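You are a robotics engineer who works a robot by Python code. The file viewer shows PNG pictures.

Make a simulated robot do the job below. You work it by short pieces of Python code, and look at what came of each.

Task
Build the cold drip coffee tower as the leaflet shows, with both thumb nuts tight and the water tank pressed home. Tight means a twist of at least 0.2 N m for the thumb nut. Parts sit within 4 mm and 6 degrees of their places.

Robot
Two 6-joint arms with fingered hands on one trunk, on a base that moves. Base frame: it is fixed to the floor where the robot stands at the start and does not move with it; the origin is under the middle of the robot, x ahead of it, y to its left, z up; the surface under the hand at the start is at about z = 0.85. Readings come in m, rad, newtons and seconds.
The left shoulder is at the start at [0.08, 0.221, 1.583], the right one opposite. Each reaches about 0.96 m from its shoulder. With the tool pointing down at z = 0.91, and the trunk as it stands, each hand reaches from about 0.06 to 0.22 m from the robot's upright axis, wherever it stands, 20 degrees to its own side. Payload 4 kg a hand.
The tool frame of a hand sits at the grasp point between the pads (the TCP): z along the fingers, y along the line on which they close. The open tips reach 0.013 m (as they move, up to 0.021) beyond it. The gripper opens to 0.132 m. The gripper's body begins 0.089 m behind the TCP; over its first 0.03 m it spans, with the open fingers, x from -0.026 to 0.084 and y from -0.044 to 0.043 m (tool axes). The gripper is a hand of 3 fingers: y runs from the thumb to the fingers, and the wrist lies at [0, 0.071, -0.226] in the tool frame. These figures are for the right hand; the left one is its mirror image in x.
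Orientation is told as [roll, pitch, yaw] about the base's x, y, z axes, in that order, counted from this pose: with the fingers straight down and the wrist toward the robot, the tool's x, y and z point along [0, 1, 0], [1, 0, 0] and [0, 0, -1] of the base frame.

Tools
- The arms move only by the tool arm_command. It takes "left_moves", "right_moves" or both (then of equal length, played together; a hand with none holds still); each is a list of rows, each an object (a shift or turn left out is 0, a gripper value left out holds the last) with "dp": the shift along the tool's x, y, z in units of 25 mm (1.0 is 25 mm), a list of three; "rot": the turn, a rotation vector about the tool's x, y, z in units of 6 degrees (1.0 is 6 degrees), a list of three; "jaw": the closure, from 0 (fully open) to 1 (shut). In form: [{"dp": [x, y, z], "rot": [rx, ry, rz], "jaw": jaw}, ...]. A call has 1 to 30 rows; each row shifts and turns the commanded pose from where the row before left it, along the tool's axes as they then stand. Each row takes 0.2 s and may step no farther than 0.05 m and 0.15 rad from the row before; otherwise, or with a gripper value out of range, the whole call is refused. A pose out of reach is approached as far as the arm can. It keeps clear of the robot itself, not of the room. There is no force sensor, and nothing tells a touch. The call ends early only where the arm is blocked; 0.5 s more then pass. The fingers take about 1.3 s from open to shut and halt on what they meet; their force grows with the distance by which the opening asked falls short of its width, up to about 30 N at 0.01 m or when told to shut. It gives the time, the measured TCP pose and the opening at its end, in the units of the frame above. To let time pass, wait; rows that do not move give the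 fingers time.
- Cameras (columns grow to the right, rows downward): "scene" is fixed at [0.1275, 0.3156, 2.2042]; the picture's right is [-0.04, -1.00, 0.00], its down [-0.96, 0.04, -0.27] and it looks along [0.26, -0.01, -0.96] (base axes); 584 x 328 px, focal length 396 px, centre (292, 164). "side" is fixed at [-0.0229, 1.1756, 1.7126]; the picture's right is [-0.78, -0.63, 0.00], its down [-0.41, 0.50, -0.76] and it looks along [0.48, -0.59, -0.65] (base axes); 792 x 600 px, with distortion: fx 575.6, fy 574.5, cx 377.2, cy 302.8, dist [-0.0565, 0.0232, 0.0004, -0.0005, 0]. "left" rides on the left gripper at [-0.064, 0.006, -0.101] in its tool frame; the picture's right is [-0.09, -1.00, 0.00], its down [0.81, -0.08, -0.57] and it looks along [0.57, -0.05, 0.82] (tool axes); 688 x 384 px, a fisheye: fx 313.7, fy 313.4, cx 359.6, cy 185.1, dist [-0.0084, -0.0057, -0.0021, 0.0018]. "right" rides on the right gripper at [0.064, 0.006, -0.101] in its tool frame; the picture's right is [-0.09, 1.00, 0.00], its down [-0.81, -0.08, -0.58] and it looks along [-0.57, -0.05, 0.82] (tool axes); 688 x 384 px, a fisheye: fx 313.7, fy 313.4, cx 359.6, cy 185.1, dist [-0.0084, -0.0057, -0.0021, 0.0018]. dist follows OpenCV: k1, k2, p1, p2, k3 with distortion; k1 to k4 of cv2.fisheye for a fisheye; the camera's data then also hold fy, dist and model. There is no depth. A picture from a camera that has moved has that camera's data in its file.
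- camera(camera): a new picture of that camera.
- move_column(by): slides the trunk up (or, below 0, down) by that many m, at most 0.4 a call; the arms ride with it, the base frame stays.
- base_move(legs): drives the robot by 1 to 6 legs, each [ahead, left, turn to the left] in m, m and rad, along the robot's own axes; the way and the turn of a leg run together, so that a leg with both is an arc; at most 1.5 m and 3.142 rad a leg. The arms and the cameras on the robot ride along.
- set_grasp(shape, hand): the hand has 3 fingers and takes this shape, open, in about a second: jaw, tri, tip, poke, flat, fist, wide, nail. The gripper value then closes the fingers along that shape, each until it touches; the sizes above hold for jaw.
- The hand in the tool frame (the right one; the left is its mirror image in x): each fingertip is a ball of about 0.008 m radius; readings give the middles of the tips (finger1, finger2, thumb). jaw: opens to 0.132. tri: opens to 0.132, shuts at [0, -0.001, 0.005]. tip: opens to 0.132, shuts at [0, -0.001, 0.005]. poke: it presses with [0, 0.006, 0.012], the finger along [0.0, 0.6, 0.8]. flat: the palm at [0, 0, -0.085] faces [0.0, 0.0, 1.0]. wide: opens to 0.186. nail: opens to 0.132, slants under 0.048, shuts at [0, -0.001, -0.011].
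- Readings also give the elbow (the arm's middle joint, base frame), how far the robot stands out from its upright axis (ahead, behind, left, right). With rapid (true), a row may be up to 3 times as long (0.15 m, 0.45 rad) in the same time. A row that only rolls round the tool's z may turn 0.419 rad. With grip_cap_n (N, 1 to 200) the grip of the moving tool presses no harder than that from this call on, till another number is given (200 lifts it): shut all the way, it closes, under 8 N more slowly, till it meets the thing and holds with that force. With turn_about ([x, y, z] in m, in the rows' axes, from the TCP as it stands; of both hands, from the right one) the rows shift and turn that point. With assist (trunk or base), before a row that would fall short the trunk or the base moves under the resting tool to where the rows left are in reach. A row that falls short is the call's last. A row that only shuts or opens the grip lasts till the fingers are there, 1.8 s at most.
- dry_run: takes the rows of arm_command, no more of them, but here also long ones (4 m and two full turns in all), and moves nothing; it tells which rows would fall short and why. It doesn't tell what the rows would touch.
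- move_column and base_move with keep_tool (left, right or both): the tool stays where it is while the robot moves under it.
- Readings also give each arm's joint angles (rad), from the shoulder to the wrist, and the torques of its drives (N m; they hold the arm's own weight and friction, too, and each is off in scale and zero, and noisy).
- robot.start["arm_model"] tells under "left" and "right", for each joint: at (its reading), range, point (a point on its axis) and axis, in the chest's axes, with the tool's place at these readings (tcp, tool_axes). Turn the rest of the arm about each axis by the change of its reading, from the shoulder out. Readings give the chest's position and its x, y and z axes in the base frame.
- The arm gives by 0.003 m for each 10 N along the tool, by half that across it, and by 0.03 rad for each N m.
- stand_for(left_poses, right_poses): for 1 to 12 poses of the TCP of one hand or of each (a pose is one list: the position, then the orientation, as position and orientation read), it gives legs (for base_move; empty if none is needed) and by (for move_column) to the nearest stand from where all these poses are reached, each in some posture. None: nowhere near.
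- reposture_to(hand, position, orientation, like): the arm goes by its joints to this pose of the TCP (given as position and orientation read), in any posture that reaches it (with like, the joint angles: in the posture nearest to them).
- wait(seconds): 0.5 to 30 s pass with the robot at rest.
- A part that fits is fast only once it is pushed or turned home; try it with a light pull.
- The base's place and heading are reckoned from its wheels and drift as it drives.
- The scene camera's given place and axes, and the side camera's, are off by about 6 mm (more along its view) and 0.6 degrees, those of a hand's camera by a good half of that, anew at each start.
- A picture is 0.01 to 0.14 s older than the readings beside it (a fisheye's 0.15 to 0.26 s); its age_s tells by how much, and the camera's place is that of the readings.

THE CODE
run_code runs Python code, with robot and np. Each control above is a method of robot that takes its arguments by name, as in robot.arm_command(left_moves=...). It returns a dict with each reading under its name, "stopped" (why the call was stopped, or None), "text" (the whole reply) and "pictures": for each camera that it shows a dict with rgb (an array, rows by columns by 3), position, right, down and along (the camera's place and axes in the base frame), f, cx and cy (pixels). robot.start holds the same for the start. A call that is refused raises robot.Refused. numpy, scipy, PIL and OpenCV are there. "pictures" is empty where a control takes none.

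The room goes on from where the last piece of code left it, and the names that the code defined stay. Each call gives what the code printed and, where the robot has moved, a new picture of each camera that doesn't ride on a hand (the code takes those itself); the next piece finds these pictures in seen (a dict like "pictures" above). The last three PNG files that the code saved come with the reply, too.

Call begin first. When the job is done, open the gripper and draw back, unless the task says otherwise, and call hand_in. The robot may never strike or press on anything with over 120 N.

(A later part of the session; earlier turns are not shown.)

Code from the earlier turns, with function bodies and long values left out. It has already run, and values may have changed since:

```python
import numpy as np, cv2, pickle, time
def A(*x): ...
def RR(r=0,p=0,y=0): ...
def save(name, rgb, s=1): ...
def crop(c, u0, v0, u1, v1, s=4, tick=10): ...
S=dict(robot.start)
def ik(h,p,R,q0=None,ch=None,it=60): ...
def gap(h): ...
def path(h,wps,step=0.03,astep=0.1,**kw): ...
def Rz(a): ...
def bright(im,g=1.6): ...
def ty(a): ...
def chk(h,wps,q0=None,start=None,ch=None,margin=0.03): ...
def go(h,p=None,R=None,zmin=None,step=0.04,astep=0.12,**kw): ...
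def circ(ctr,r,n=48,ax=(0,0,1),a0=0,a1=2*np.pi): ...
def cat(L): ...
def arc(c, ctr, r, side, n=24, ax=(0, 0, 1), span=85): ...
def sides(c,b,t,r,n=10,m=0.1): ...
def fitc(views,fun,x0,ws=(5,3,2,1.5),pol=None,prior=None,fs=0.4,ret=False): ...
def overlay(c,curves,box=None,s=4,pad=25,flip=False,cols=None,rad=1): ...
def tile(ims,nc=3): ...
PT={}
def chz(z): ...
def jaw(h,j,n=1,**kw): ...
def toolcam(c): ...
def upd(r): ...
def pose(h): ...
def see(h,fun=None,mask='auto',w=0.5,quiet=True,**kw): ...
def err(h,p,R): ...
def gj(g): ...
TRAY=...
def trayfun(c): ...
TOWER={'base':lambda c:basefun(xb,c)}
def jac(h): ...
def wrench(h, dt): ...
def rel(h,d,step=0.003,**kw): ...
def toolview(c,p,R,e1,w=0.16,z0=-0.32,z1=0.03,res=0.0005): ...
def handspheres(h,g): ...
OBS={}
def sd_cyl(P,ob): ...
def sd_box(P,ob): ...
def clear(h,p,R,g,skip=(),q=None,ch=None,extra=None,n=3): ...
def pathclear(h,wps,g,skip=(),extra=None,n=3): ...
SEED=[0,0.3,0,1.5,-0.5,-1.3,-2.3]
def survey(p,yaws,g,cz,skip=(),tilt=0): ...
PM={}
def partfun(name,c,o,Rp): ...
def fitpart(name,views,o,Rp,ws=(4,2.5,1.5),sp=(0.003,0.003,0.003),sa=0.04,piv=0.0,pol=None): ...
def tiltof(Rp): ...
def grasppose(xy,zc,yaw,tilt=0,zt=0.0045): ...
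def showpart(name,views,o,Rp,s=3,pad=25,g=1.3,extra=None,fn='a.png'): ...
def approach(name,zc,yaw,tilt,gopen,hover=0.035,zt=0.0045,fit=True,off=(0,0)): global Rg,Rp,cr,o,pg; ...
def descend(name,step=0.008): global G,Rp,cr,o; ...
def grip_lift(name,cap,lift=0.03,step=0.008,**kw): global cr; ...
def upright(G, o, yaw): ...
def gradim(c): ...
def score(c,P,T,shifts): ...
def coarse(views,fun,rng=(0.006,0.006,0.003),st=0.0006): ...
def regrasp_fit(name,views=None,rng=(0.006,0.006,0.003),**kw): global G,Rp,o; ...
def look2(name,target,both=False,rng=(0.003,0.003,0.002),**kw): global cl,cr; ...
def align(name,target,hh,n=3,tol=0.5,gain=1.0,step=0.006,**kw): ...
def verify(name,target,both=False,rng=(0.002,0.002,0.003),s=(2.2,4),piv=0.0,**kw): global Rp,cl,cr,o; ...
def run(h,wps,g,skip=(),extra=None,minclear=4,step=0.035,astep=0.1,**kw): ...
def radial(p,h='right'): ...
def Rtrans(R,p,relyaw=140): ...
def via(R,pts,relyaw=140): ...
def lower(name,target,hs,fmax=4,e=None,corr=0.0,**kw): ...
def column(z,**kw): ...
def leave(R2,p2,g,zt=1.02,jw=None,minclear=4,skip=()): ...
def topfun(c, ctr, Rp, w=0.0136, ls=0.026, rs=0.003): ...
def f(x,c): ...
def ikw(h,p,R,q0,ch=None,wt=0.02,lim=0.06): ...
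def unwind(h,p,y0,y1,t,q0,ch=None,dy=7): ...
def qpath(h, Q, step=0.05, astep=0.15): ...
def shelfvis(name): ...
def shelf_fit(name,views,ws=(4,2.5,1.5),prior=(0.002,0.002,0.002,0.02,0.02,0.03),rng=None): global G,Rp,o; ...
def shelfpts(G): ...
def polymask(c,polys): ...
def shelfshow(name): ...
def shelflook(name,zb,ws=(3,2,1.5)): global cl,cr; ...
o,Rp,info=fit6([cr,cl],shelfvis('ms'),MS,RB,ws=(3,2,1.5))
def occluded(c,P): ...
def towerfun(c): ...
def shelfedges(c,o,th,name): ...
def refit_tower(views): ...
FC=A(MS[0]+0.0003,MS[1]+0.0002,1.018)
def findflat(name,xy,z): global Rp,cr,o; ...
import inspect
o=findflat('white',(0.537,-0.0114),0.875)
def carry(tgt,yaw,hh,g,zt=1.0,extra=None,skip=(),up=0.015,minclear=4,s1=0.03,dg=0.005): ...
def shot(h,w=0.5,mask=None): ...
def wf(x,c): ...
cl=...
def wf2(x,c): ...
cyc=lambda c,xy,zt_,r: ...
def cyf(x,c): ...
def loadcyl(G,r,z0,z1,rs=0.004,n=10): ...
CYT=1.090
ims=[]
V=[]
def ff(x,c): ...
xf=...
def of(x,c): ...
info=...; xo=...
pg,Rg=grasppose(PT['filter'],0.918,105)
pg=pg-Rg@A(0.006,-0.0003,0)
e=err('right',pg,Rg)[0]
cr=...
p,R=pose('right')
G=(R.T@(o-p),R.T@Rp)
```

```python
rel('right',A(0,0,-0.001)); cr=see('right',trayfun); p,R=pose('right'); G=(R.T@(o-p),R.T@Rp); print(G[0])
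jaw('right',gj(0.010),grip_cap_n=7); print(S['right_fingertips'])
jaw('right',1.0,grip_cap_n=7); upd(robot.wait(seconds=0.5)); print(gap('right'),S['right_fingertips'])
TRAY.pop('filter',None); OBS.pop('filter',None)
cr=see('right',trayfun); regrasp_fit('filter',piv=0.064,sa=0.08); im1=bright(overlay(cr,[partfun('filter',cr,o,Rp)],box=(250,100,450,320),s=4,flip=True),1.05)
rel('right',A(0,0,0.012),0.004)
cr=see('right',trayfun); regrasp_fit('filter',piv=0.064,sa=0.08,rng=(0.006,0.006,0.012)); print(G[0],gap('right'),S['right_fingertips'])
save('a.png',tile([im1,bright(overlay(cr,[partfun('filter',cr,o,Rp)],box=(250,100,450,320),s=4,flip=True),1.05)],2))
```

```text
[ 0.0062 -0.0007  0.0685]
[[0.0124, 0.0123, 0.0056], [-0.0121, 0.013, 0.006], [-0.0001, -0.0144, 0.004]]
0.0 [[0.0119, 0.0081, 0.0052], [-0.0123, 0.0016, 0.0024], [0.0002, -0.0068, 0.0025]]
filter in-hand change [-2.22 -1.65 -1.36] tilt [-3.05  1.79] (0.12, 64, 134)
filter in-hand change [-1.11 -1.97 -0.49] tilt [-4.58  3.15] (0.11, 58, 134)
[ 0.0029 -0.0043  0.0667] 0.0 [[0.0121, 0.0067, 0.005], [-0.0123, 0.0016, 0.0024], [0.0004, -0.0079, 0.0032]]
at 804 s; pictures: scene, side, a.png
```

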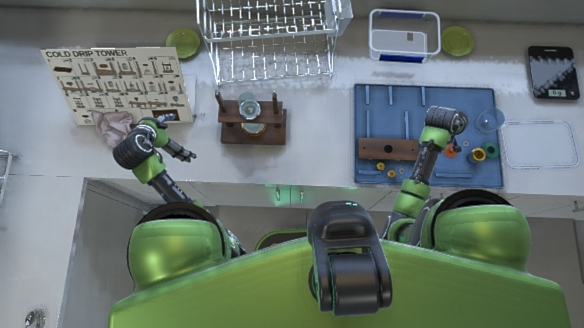

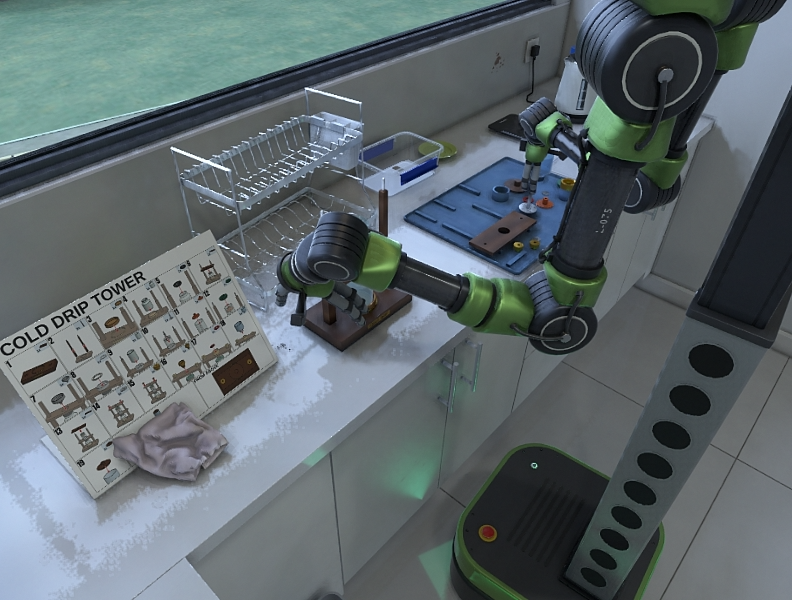

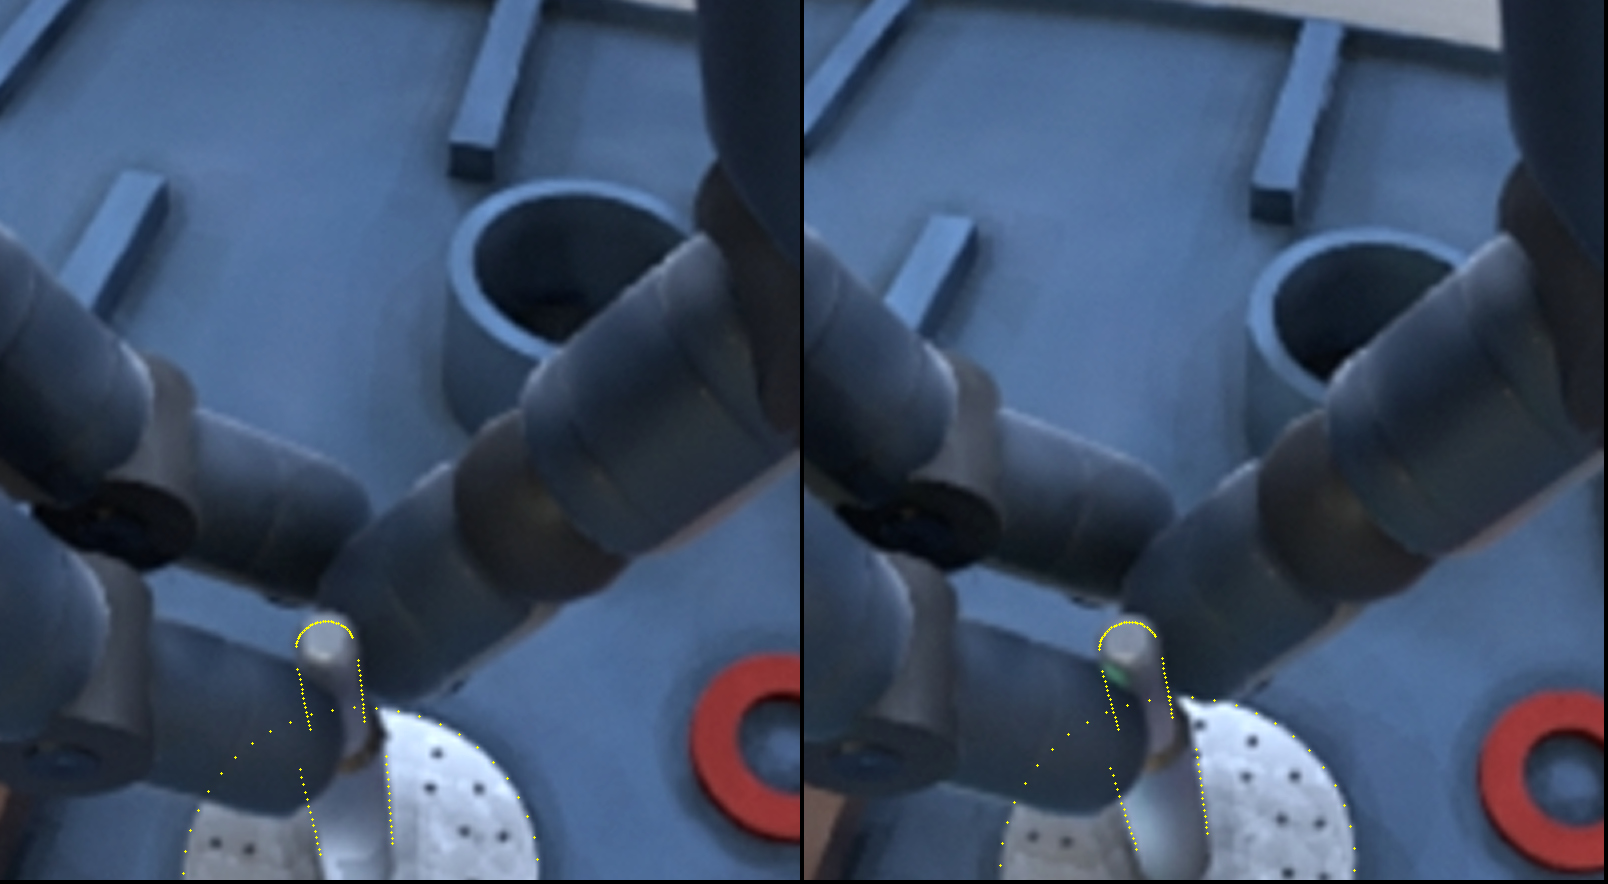

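```python
upd(robot.wait(seconds=3))
cr=see('right',trayfun); regrasp_fit('filter',piv=0.064,sa=0.08,rng=(0.004,0.004,0.003)); print(G[0],S['right_fingertips'])
pp,Rr=upright(G,o+A(0,0,0.012),105); go('right',pp,Rr,step=0.005,astep=0.03); upd(robot.wait(seconds=2))
cr=see('right',trayfun); regrasp_fit('filter',piv=0.064,sa=0.08,rng=(0.004,0.004,0.003)); print(G[0],S['right_fingertips'],o)
showpart('filter',[cr],o,Rp,s=4,pad=40)
```

```text
filter in-hand change [1.15 1.02 0.6 ] tilt [-3.71  2.15] (0.11, 62, 134)
[ 0.0041 -0.0033  0.0673] [[0.0121, 0.0067, 0.005], [-0.0123, 0.0016, 0.0024], [-0.0004, -0.008, 0.0039]]
filter in-hand change [-0.41 -0.11 -0.05] tilt [-0.03 -0.04] (0.13, 60, 134)
[ 0.0037 -0.0034  0.0672] [[0.0121, 0.0067, 0.005], [-0.0123, 0.0016, 0.0024], [-0.0004, -0.008, 0.0039]] [ 0.5281 -0.1859  0.8788]
at 811 s; pictures: scene, side, a.png
```

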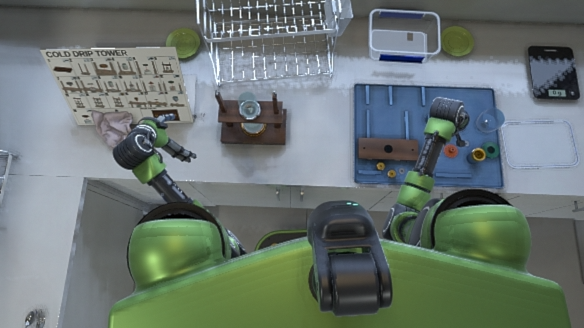

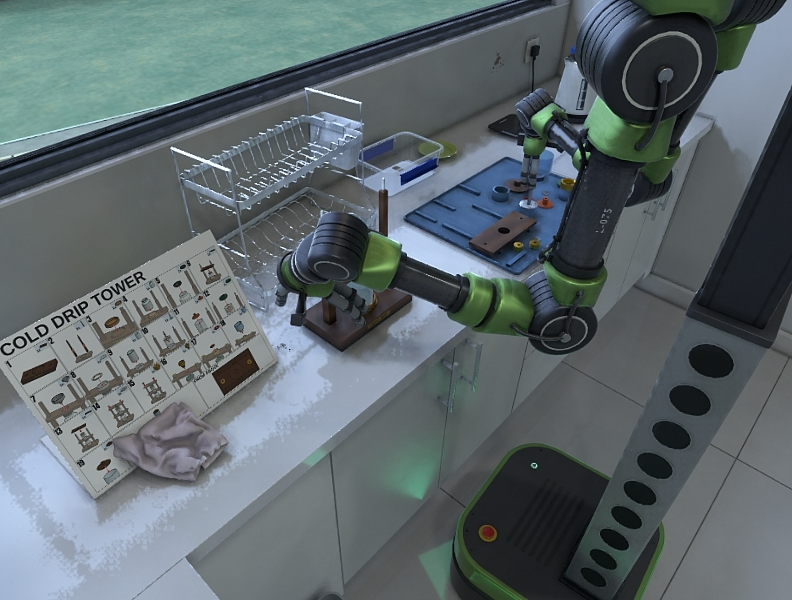

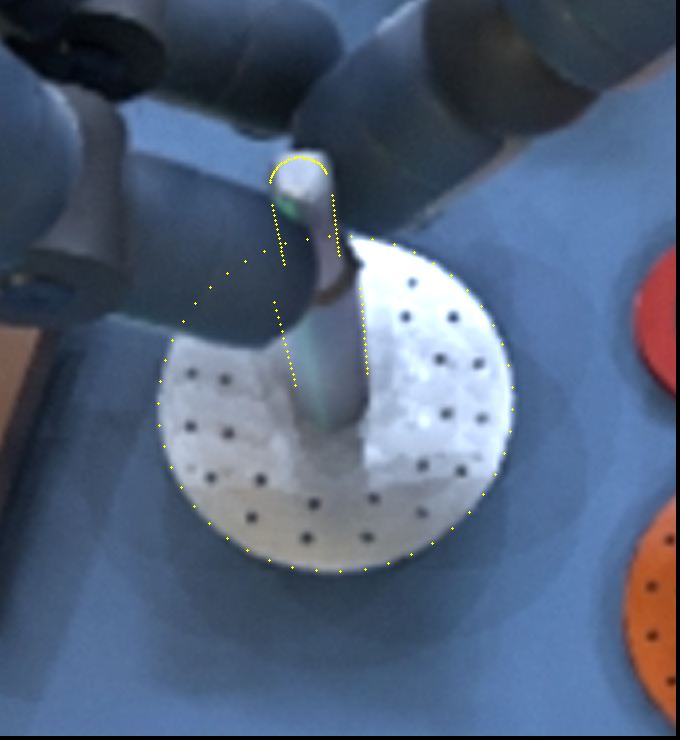

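```python
rel('right',A(0,0,0.08),0.015)
column(1.58,keep_tool='right')
TF=A(FC[0],FC[1],1.014)
for z in (0.10,0.012):
    for y in (128,140,150,160,170,180):
        pp,Rr=upright(G,TF+A(0,0,z),y); q,e=ik('right',pp,Rr,SEED); print(z,y,np.round(pp,3),np.round(q,2) if e<1e-3 else '--',clear('right',pp,Rr,0.002,(),q if e<1e-3 else None))
```

```text
chest [0.0766, 0.2703, 1.5757]
0.1 128 [0.636 0.444 1.181] [-0.77  0.83  0.    1.02 -0.67 -1.9  -1.69] [(50.1, 'studL', 'finger'), (63.6, 'postL', 'finger'), (71.2, 'studR', 'finger')]
0.1 140 [0.635 0.445 1.181] [-0.78  0.79  0.    1.09 -0.66 -1.81 -1.87] [(51.8, 'studL', 'finger'), (62.4, 'postL', 'finger'), (75.8, 'studR', 'finger')]
0.1 150 [0.634 0.446 1.181] [-0.78  0.76  0.    1.16 -0.64 -1.74 -2.02] [(53.5, 'studL', 'finger'), (62.0, 'postL', 'finger'), (76.2, 'studR', 'finger')]
0.1 160 [0.633 0.447 1.181] [-0.78  0.72  0.    1.22 -0.6  -1.66 -2.17] [(54.9, 'studL', 'finger'), (62.3, 'postL', 'finger'), (74.5, 'studR', 'finger')]
0.1 170 [0.632 0.447 1.181] [-0.78  0.69  0.    1.27 -0.54 -1.6  -2.33] [(56.1, 'studL', 'finger'), (63.1, 'postL', 'finger'), (72.8, 'studR', 'finger')]
0.1 180 [0.631 0.448 1.181] [-0.77  0.66  0.    1.33 -0.47 -1.54 -2.48] [(57.9, 'studL', 'finger'), (64.6, 'postL', 'finger'), (71.3, 'studR', 'finger')]
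0.012 128 [0.636 0.444 1.093] [-0.77  0.81  0.    0.79 -0.64 -1.71 -1.54] [(-10.4, 'cylT', 'finger'), (21.9, 'postL', 'finger'), (27.2, 'studL', 'finger')]
0.012 140 [0.635 0.445 1.093] [-0.78  0.76  0.    0.89 -0.64 -1.63 -1.73] [(-10.4, 'cylT', 'finger'), (27.8, 'postL', 'finger'), (33.0, 'studL', 'finger')]
0.012 150 [0.634 0.446 1.093] [-0.78  0.72  0.    0.97 -0.63 -1.55 -1.89] [(-10.4, 'cylT', 'finger'), (31.8, 'studR', 'cam'), (34.4, 'postL', 'finger')]
0.012 160 [0.633 0.447 1.093] [-0.78  0.68  0.    1.04 -0.6  -1.48 -2.05] [(-10.4, 'cylT', 'finger'), (31.3, 'studR', 'cam'), (41.1, 'postL', 'finger')]
0.012 170 [0.632 0.447 1.093] [-0.78  0.64  0.    1.1  -0.55 -1.41 -2.21] [(-10.4, 'cylT', 'finger'), (33.4, 'studR', 'cam'), (46.8, 'postL', 'finger')]
0.012 180 [0.631 0.448 1.093] [-0.77  0.61  0.    1.16 -0.48 -1.34 -2.38] [(-10.4, 'cylT', 'finger'), (34.3, 'studR', 'cam'), (49.2, 'postL', 'finger')]
at 814 s; pictures: scene, side
```

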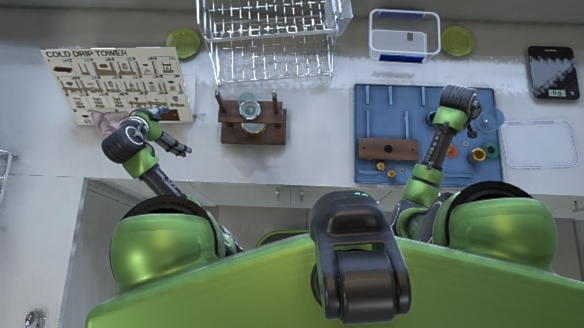

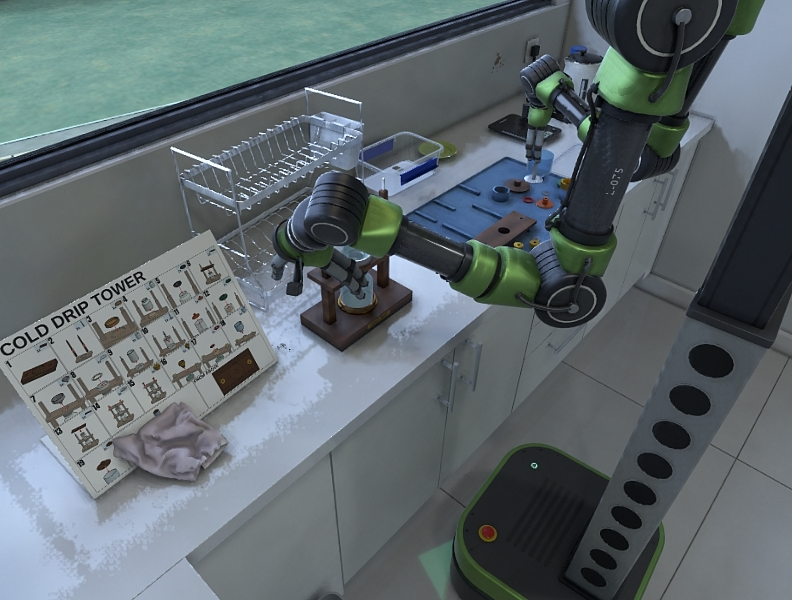

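```python
def carry2(tgt,yaw,hh,g,zt=1.0,extra=None,skip=(),up=0.01,minclear=4,s1=0.025,dg=0.005,check=None):
    pp,Rr=upright(G,tgt+A(0,0,hh),yaw); p,R=pose('right'); g0=gap('right')
    z2=pp[2]+up
    w1=[(A(p[0],p[1],max(zt,p[2])),R)]+via(Rr,[(0.5*(p[0]+0.56),0.5*(p[1]+0.05),zt),(0.56,0.08,zt),(0.52,0.26,zt)],relyaw=135)
    w2=via(Rr,[(0.51,0.33,0.5*(zt+z2))],relyaw=130)+[(pp+A(-0.11,-0.03,up),Rz(8)@Rr)]
    w3=[(pp+A(-0.06,0.0,up),Rr),(pp+A(-0.02,0.0,up),Rr),(pp+A(0,0,up*0.6),Rr),(pp,Rr)]
    wps=w1+w2+w3
    ok,q=chk('right',wps,margin=0.0); pc_=pathclear('right',wps,g,skip,extra=extra); print('plan',ok,np.round(q,2),pc_)
    if not ok or pc_[0][0]<minclear: raise Exception('plan refused')
    for w,s in ((w1,s1),(w2,s1),(w3,0.015)):
        r=path('right',w,s,0.08)
        if 'out of reach' in r['text'] or r['stopped']: raise Exception(r['text'])
        if gap('right')<g0-dg: raise Exception('gap fell %s -> %s'%(g0,gap('right')))
        if check: check()
def ckf():
    t=S['right_fingertips']; print(t)
    if t[0][1]-t[2][1]<0.010: raise Exception('lost')
carry2(TF,150,0.088,0.002,zt=1.02,extra=loadcyl(G,0.0253,0,0.008),check=ckf)
e=look2('filter',TF,both=False,piv=0.064,sa=0.08,rng=(0.005,0.005,0.003))
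showpart('filter',[cr,cl],o,Rp,s=[3,5],pad=45,extra=lambda c:[circ(A(FC[0],FC[1],CYT),0.029,60)])
```

```text
plan True [-0.78  0.75  0.    1.14 -0.64 -1.71 -2.01] [(12.0, 'cylT', 'load'), (48.9, 'studL', 'finger'), (49.4, 'studR', 'finger')]
[[0.0119, 0.006, 0.0052], [-0.0123, 0.0016, 0.0024], [-0.0004, -0.008, 0.0039]]
[[0.0109, 0.0063, 0.0058], [-0.0118, 0.0024, 0.0041], [0.0002, -0.0072, 0.0037]]
[[0.0109, 0.0063, 0.0058], [-0.0118, 0.0024, 0.0041], [0.0002, -0.0072, 0.0037]]
filter in-hand change [-1.44 -1.03  0.72] tilt [-0.35  0.87] (0.22, 54, 134)
  offset [ 1.4  -0.39 86.43] loc (0.21, 105, 398) (0.32, 321, 492) gap 0.0
at 825 s; pictures: scene, side, a.png
```

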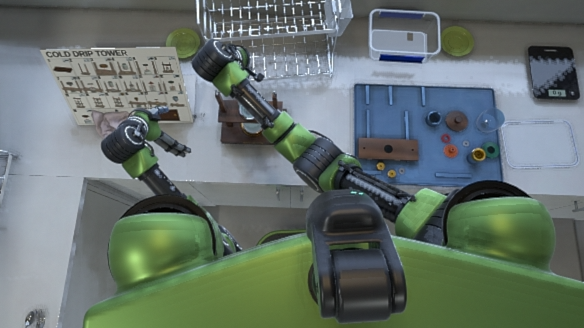

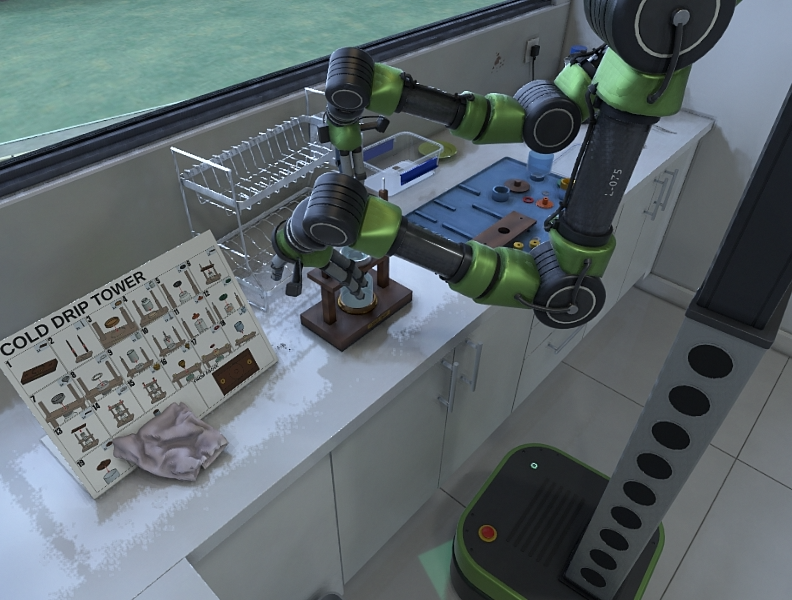

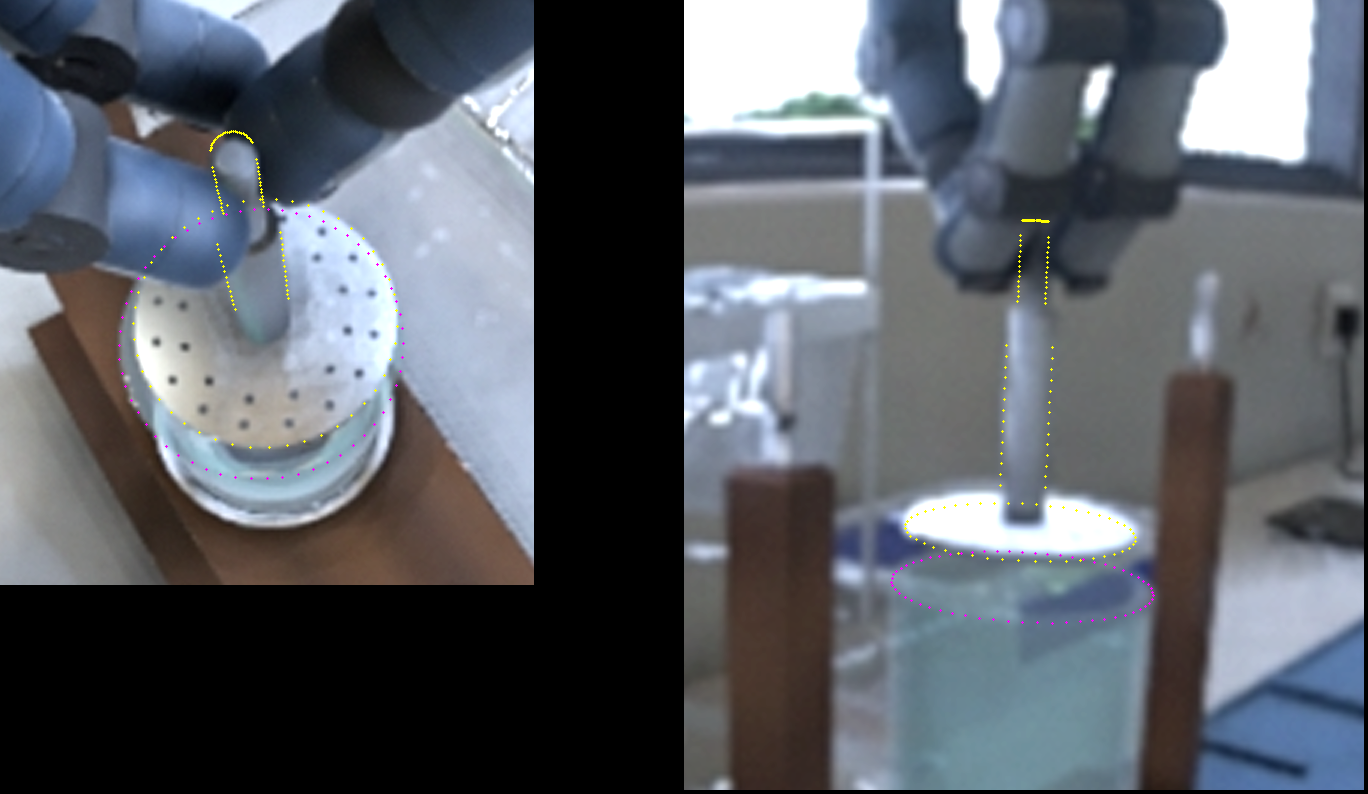

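```python
kw=dict(both=True,piv=0.064,sa=0.05,rng=(0.002,0.002,0.002))
e=look2('filter',TF,**kw)
e=align('filter',TF,0.081,n=3,tol=0.4,step=0.004,**kw)
showpart('filter',[cr,cl],o,Rp,s=[4,7],pad=25,extra=lambda c:[circ(A(FC[0],FC[1],CYT),0.029,60)],g=1.0)
```

```text
filter in-hand change [ 0.32 -0.02 -1.39] tilt [-0.51  1.64] (0.39, 126, 268)
  offset [ 1.28 -0.71 87.9 ] loc (0.22, 105, 398) (0.31, 319, 492) gap 0.0
filter in-hand change [ 0.04 -0.05  0.  ] tilt [-0.94  1.11] (0.47, 123, 268)
  offset [ 1.12  0.26 81.19] loc (0.18, 111, 398) (0.33, 315, 492) gap 0.0
filter in-hand change [-0.11  0.12 -0.1 ] tilt [-0.7   0.93] (0.47, 117, 268)
  offset [ 0.29 -0.15 80.93] loc (0.18, 110, 398) (0.31, 311, 492) gap 0.0
at 828 s; pictures: scene, side, a.png
```

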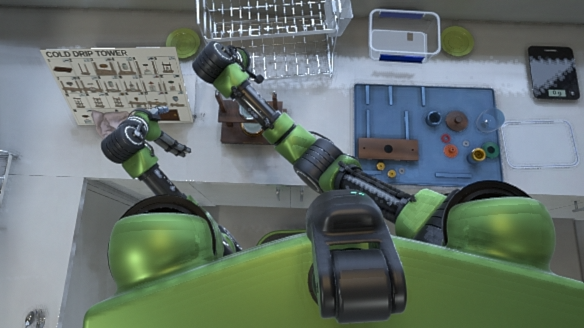

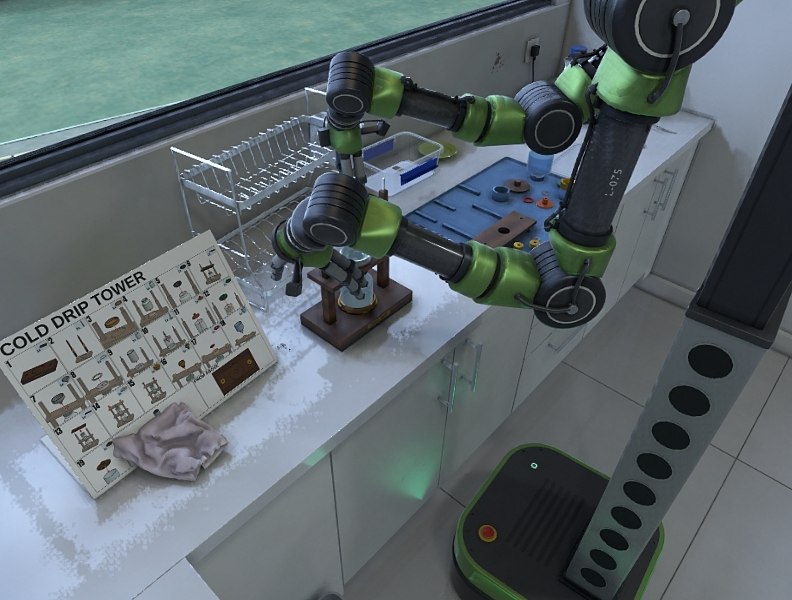

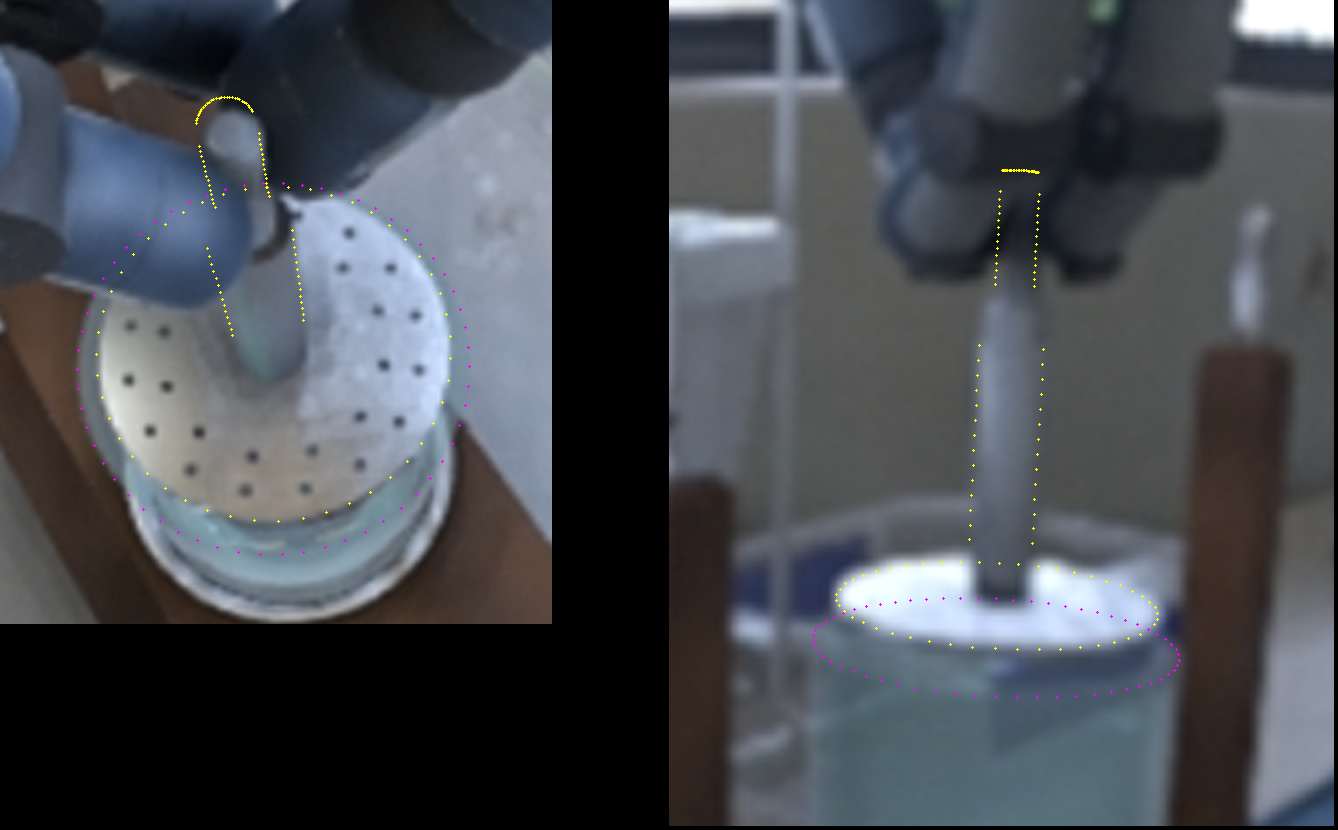

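```python
kw=dict(both=False,piv=0.064,sa=0.05,rng=(0.002,0.002,0.003))
e=look2('filter',TF,**kw)
for k in range(3):
    rel('right',A(0,0,-0.004),0.002); e=look2('filter',TF,**kw)
    if np.hypot(*tiltof(Rp))>3: break
showpart('filter',[cr,cl],o,Rp,s=[4,7],pad=25,extra=lambda c:[circ(A(FC[0],FC[1],CYT),0.029,60)],g=1.0)
```

```text
filter in-hand change [-0.32 -0.1   1.45] tilt [-0.09  1.74] (0.16, 53, 134)
  offset [ 0.47  0.09 79.44] loc (0.21, 107, 398) (0.31, 309, 492) gap 0.0
filter in-hand change [ 0.04 -0.02 -0.06] tilt [0.38 2.68] (0.21, 44, 134)
  offset [ 0.09 -0.59 76.18] loc (0.23, 113, 398) (0.32, 311, 492) gap 0.0
filter in-hand change [ 0.01  0.32 -0.83] tilt [0.99 2.37] (0.16, 44, 134)
  offset [-0.6   0.15 73.32] loc (0.16, 98, 374) (0.32, 314, 492) gap 0.0
filter in-hand change [0.17 0.56 0.26] tilt [1.21 1.57] (0.17, 49, 134)
  offset [-0.71  0.03 69.26] loc (0.23, 90, 374) (0.32, 312, 492) gap 0.0
at 832 s; pictures: scene, side, a.png
```

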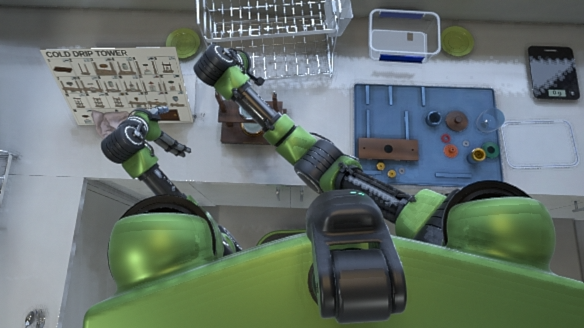

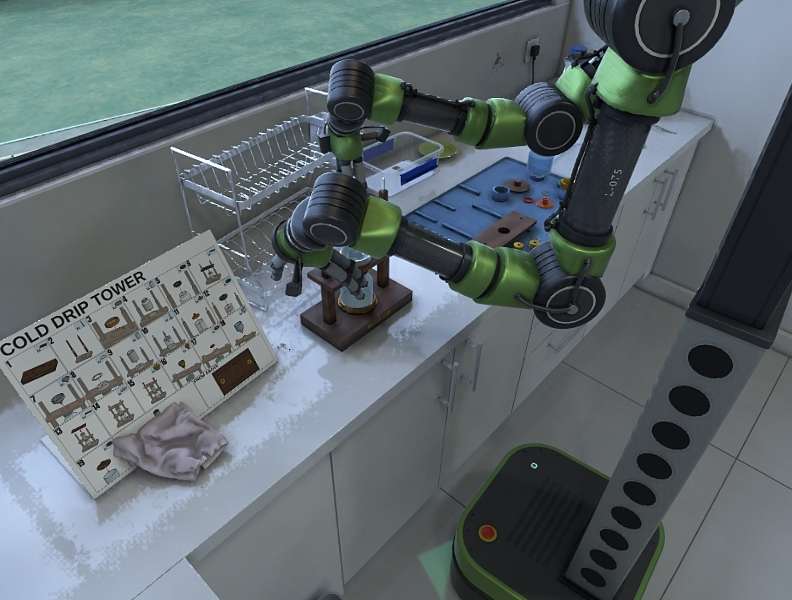

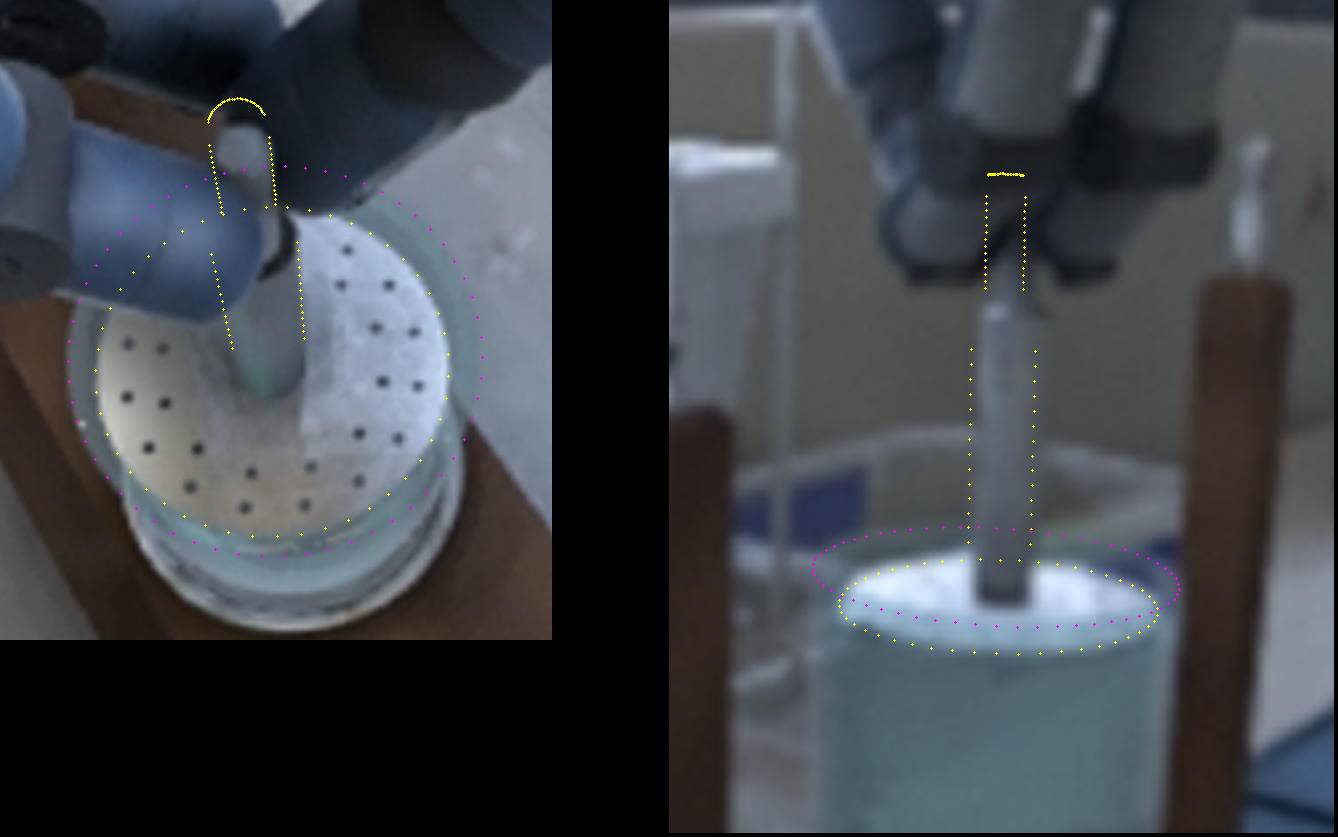

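```python
def fingersph(tips):
    L=[]
    for k,tp in enumerate(np.array(tips)):
        s=1 if k<2 else -1; o_=abs(tp[1]); f=np.clip((0.075-o_)/0.054,0,1.35)
        if k<2: ch=[tp,A(tp[0],o_+0.004+0.012*f,tp[2]-0.023+0.005*f),A(tp[0],0.068-0.02*f,-0.045)]
        else: ch=[tp,A(tp[0],-(o_+0.001+0.010*f),tp[2]-0.020+0.003*f),A(tp[0],-(0.068-0.019*f),-0.045)]
        for j,(a,b) in enumerate(zip(ch[:-1],ch[1:])):
            for u in np.linspace(0,1,8): L.append((*(a+(b-a)*u),0.0085+0.0014*(j+u)))
    return np.array(L)
def rimclear(p,R,tips,r0=0.026,r1=0.029,zt=None):
    zt=zt or CYT; Sx=fingersph(tips); P=p+Sx[:,:3]@R.T; rr=np.hypot(P[:,0]-FC[0],P[:,1]-FC[1])
    dr=np.maximum(np.maximum(r0-rr,rr-r1),0); dz=np.maximum(P[:,2]-zt,0)
    return (np.hypot(dr,dz)-Sx[:,3]).min()*1000
p,R=pose('right'); tips=np.array(S['right_fingertips']); print(p,tips)
tips2=A(0.012,0.013,0.005,-0.012,0.013,0.005,0,-0.014,0.004).reshape(3,3)
for z in np.arange(1.090,1.106,0.002): print(round(z,3),round(rimclear(A(p[0],p[1],z),R,tips),1),round(rimclear(A(p[0],p[1],z),R,tips2),1))
rel('right',A(0,0,1.108-p[2]),0.005)
e=look2('filter',TF,**kw); print(pose('right')[0])
t=toolcam(cr); p,R=pose('right'); Sx=fingersph(S['right_fingertips']); P=p+Sx[:,:3]@R.T
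save('a.png',tile([bright(overlay(cr,[circ(A(FC[0],FC[1],CYT),0.029,60)],s=3,flip=True),1.1),bright(overlay(cl,[circ(A(FC[0],FC[1],CYT),0.029,60),partfun('filter',cl,o,Rp)]+[cat([circ(P[i],Sx[i,3],16,ax=P[i]-cl['position']) for i in (0,7,16,23,32,39)])],s=6,flip=True),1.2)],2))
```

```text
[0.6327 0.4451 1.1504] [[ 0.0122  0.0066  0.005 ]
 [-0.0118  0.0024  0.0041]
 [ 0.0002 -0.0082  0.0036]]
1.09 -3.3 -8.3
1.092 -2.1 -6.5
1.094 -1.1 -5.9
1.096 -0.1 -4.5
1.098 0.6 -3.5
1.1 1.5 -2.1
1.102 2.7 -0.4
1.104 4.1 1.4
1.106 5.7 3.3
filter in-hand change [0.46 0.29 0.54] tilt [ 0.27 -0.75] (0.11, 52, 134)
  offset [-0.8   0.03 26.13] loc (0.19, 82, 374) (0.31, 302, 492) gap 0.0
[0.6331 0.4454 1.1077]
at 835 s; pictures: scene, side, a.png
```

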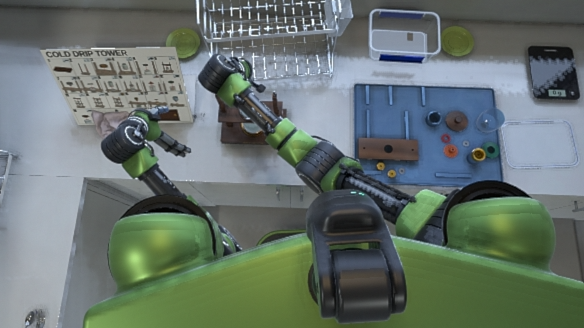

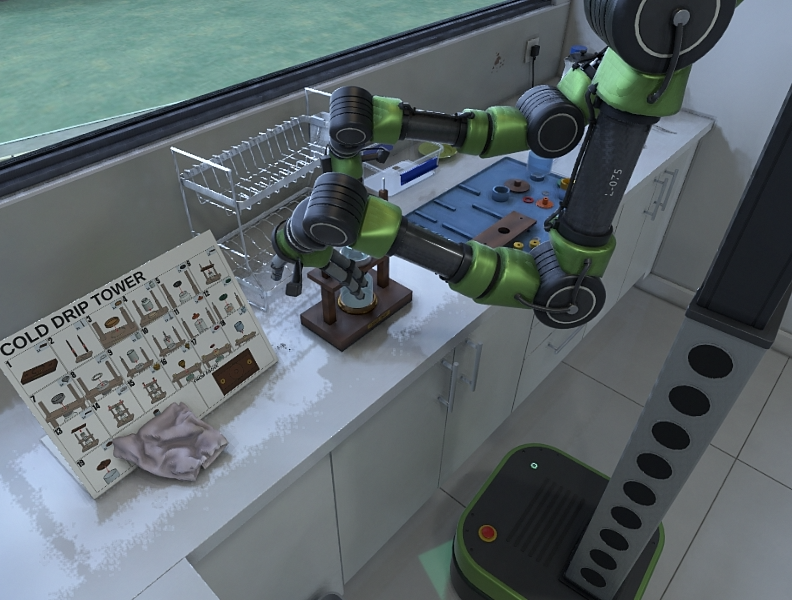

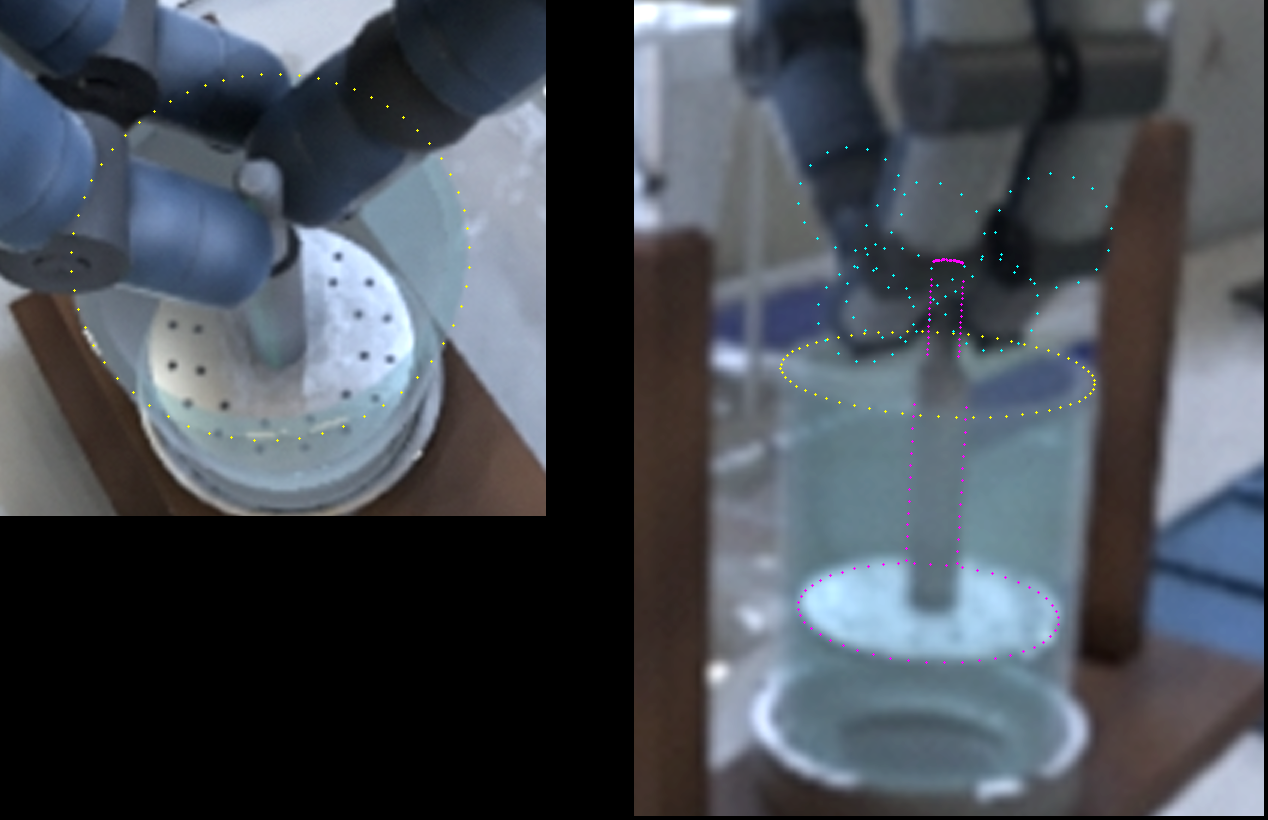

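```python
p,R=pose('right'); tips3=A(0.012,0.0106,0.0052,-0.012,0.0106,0.0052,0,-0.0112,0.004).reshape(3,3)
pin=A(0.006,-0.0005,0.004)
for rot in (0,5,10):
  for sx in (0,0.003,0.005):
    best=None
    for sy in (-0.002,0,0.002,0.004):
        R2=R@ty(rot); p2=p+R@pin-R2@pin+R@A(sx,sy,0)*A(1,1,0)
        for z in np.arange(1.085,1.11,0.0005):
            if rimclear(A(p2[0],p2[1],z),R2,tips3)>0.7:
                zz=z+(R2@pin)[2]
                if best is None or zz<best[0]: best=(round(zz,4),round(z,4),sy)
                break
    print(rot,sx,best)
print((p+R@pin), R)
```

```text
0 0 (np.float64(1.0988), np.float64(1.1025), -0.002)
0 0.003 (np.float64(1.0953), np.float64(1.099), -0.002)
0 0.005 (np.float64(1.0933), np.float64(1.097), -0.002)
5 0 (np.float64(1.1004), np.float64(1.1035), -0.002)
5 0.003 (np.float64(1.0969), np.float64(1.1), -0.002)
5 0.005 (np.float64(1.0954), np.float64(1.0985), -0.002)
10 0 (np.float64(1.1014), np.float64(1.104), -0.002)
10 0.003 (np.float64(1.0984), np.float64(1.101), -0.002)
10 0.005 (np.float64(1.0969), np.float64(1.0995), -0.002)
[0.6302 0.4399 1.1041] [[-0.4981 -0.8637 -0.0776]
 [-0.8654  0.5007 -0.0183]
 [ 0.0547  0.058  -0.9968]]
at 835 s; pictures: none, as the robot has not moved
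```

```python
p,R=pose('right'); d=R@A(0.004,-0.0015,0)*A(1,1,0)
path('right',[(p+d+A(0,0,-0.004),None),(A(p[0]+d[0],p[1]+d[1],1.099),None)],0.002)
e=look2('filter',TF,**kw); p,R=pose('right'); print(p,rimclear(p,R,tips3),rimclear(p,R,S['right_fingertips']))
jaw('right',0.965); upd(robot.wait(seconds=0.5)); print(S['right_fingertips'])
rel('right',A(0,0,0.015),0.004); jaw('right',gj(0.05)); rel('right',A(0,0,0.012),0.006)
verify('filter',TF,both=True,piv=0.0,s=(4,6),rng=(0.002,0.002,0.004))
```

```text
filter in-hand change [-0.21  1.24 -3.18] tilt [-0.75 -3.21] (0.14, 39, 134)
  offset [-2.09 -2.86 20.26] loc (0.22, 89, 374) (0.33, 291, 492) gap 0.0
[0.6326 0.4417 1.0986] 0.5582357402105689 3.84103889336972
[[0.0115, 0.0096, 0.0059], [-0.0112, 0.0098, 0.0047], [0.0, -0.0114, 0.0041]]
filter rests at [-1.5  -0.02  1.63] z 1.0156 tilt [ 0.12 -0.06] (0.33, 162, 268)
at 843 s; pictures: scene, side, a.png
```

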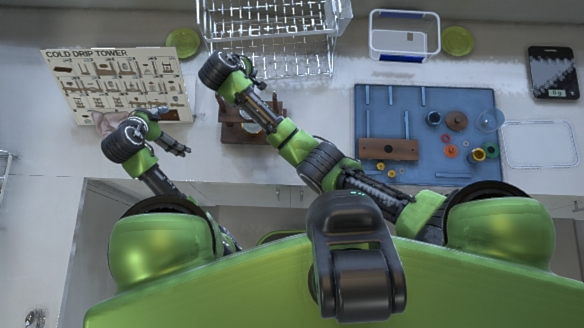

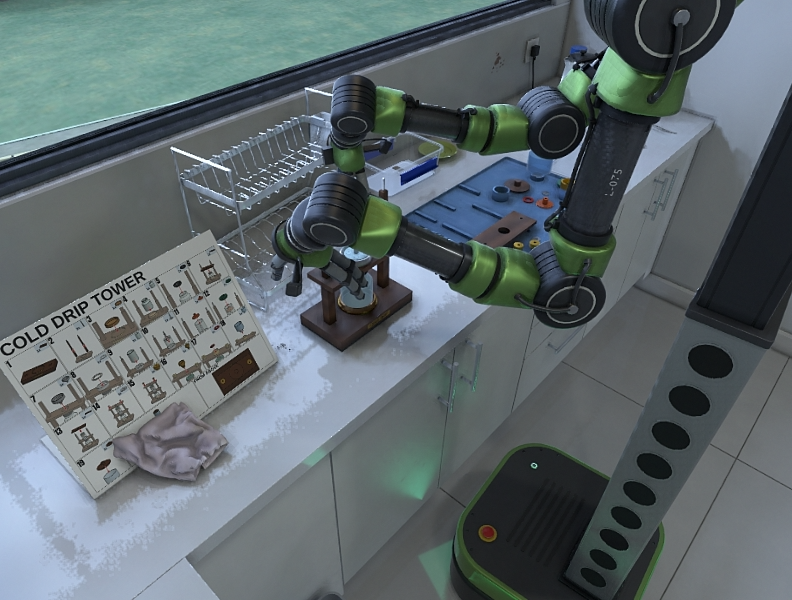

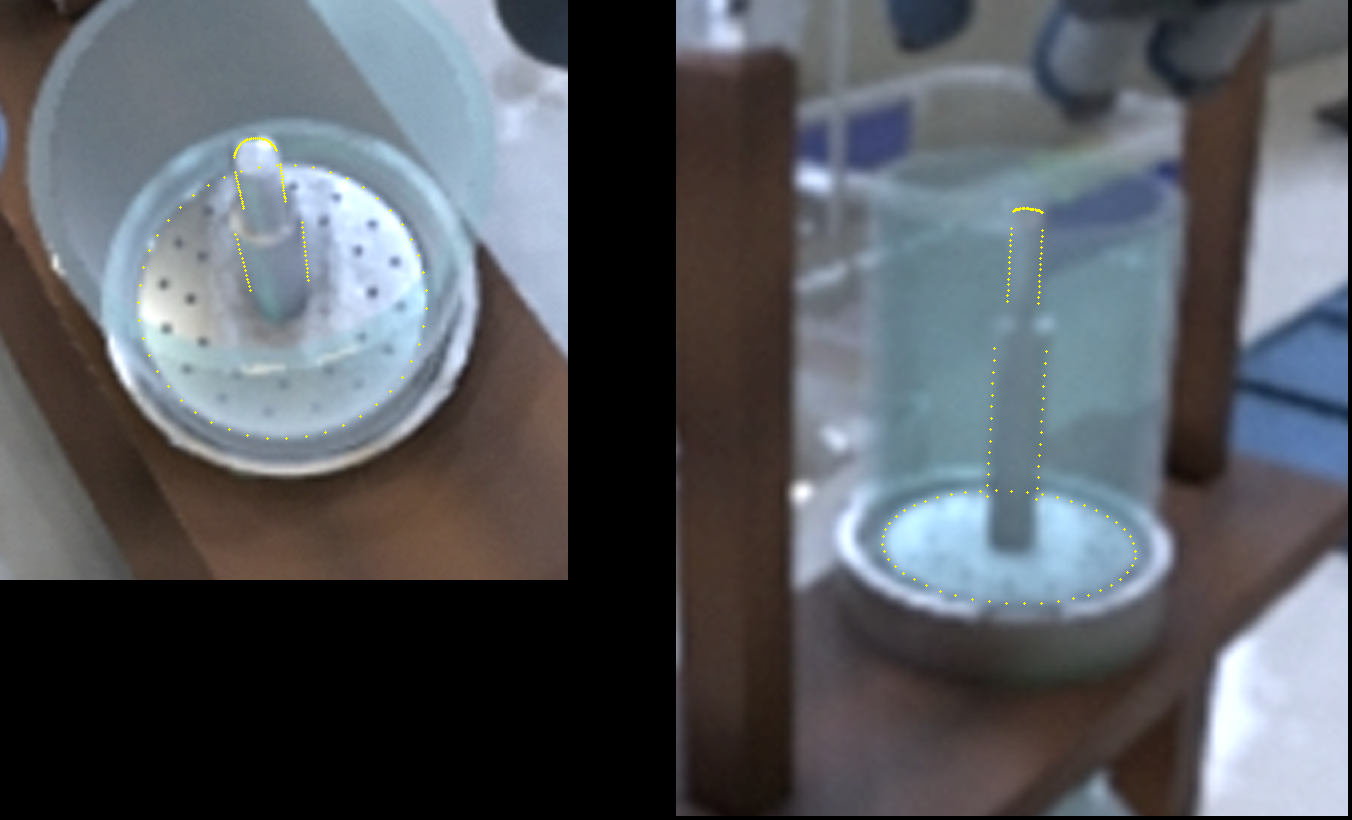

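```python
TOWER.pop('cyltop',None)
V=[see('right',towerfun,quiet=False)]
p,R=pose('right'); go('right',A(0.631,0.441,1.125),RR(0,0,128),step=0.01); V.append(see('right',towerfun,quiet=False))
go('right',A(0.631,0.441,1.125),RR(0,0,172),step=0.01); V.append(see('right',towerfun,quiet=False)); V.append(see('left',towerfun,w=0,quiet=False))
oF,RF,info=fitpart('filter',V,o,np.eye(3),sa=0.01,ws=(2,1.5)); print(oF,tiltof(RF),info, 'stem top',oF+RF[:,2]*0.0705)
x,info=fitc(V,lambda x,c:cat([circ(x[:3],x[3],60),sides(c,A(x[0],x[1],1.025),A(x[0],x[1],1.085),x[3],14)]),[FC[0]-0.0007,FC[1],CYT,0.029],ws=(2.5,1.5),prior=[0.002,0.002,0.002,0.001]); print(x,info); CY=x.copy()
save('a.png',tile([bright(overlay(c,[partfun('filter',c,oF,RF),circ(CY[:3],CY[3],60)],s=3 if c['h']=='right' else 4,flip=True,pad=12),1.1) for c in V],4))
```

```text
loc right [ 0.6 -0.9  0.9  0.6 -0.4 -0.1] (0.27, 142, 334)
loc right [-0.2 -0.6  1.   2.4 -1.5 -0.9] (0.29, 143, 340)
loc right [-0.4 -0.3  0.7  1.4  0.6  0.4] (0.2, 163, 356)
loc left [-0.2  0.7 -0.6 -0.9 -0.5  0.2] (0.31, 271, 452)
[0.6286 0.4402 1.0147] [ 0.04 -0.26] (0.41, 325, 536) stem top [0.6287 0.4399 1.0852]
[0.6291 0.4394 1.0909 0.029 ] (0.37, 189, 352)
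at 848 s; pictures: scene, side, a.png
```

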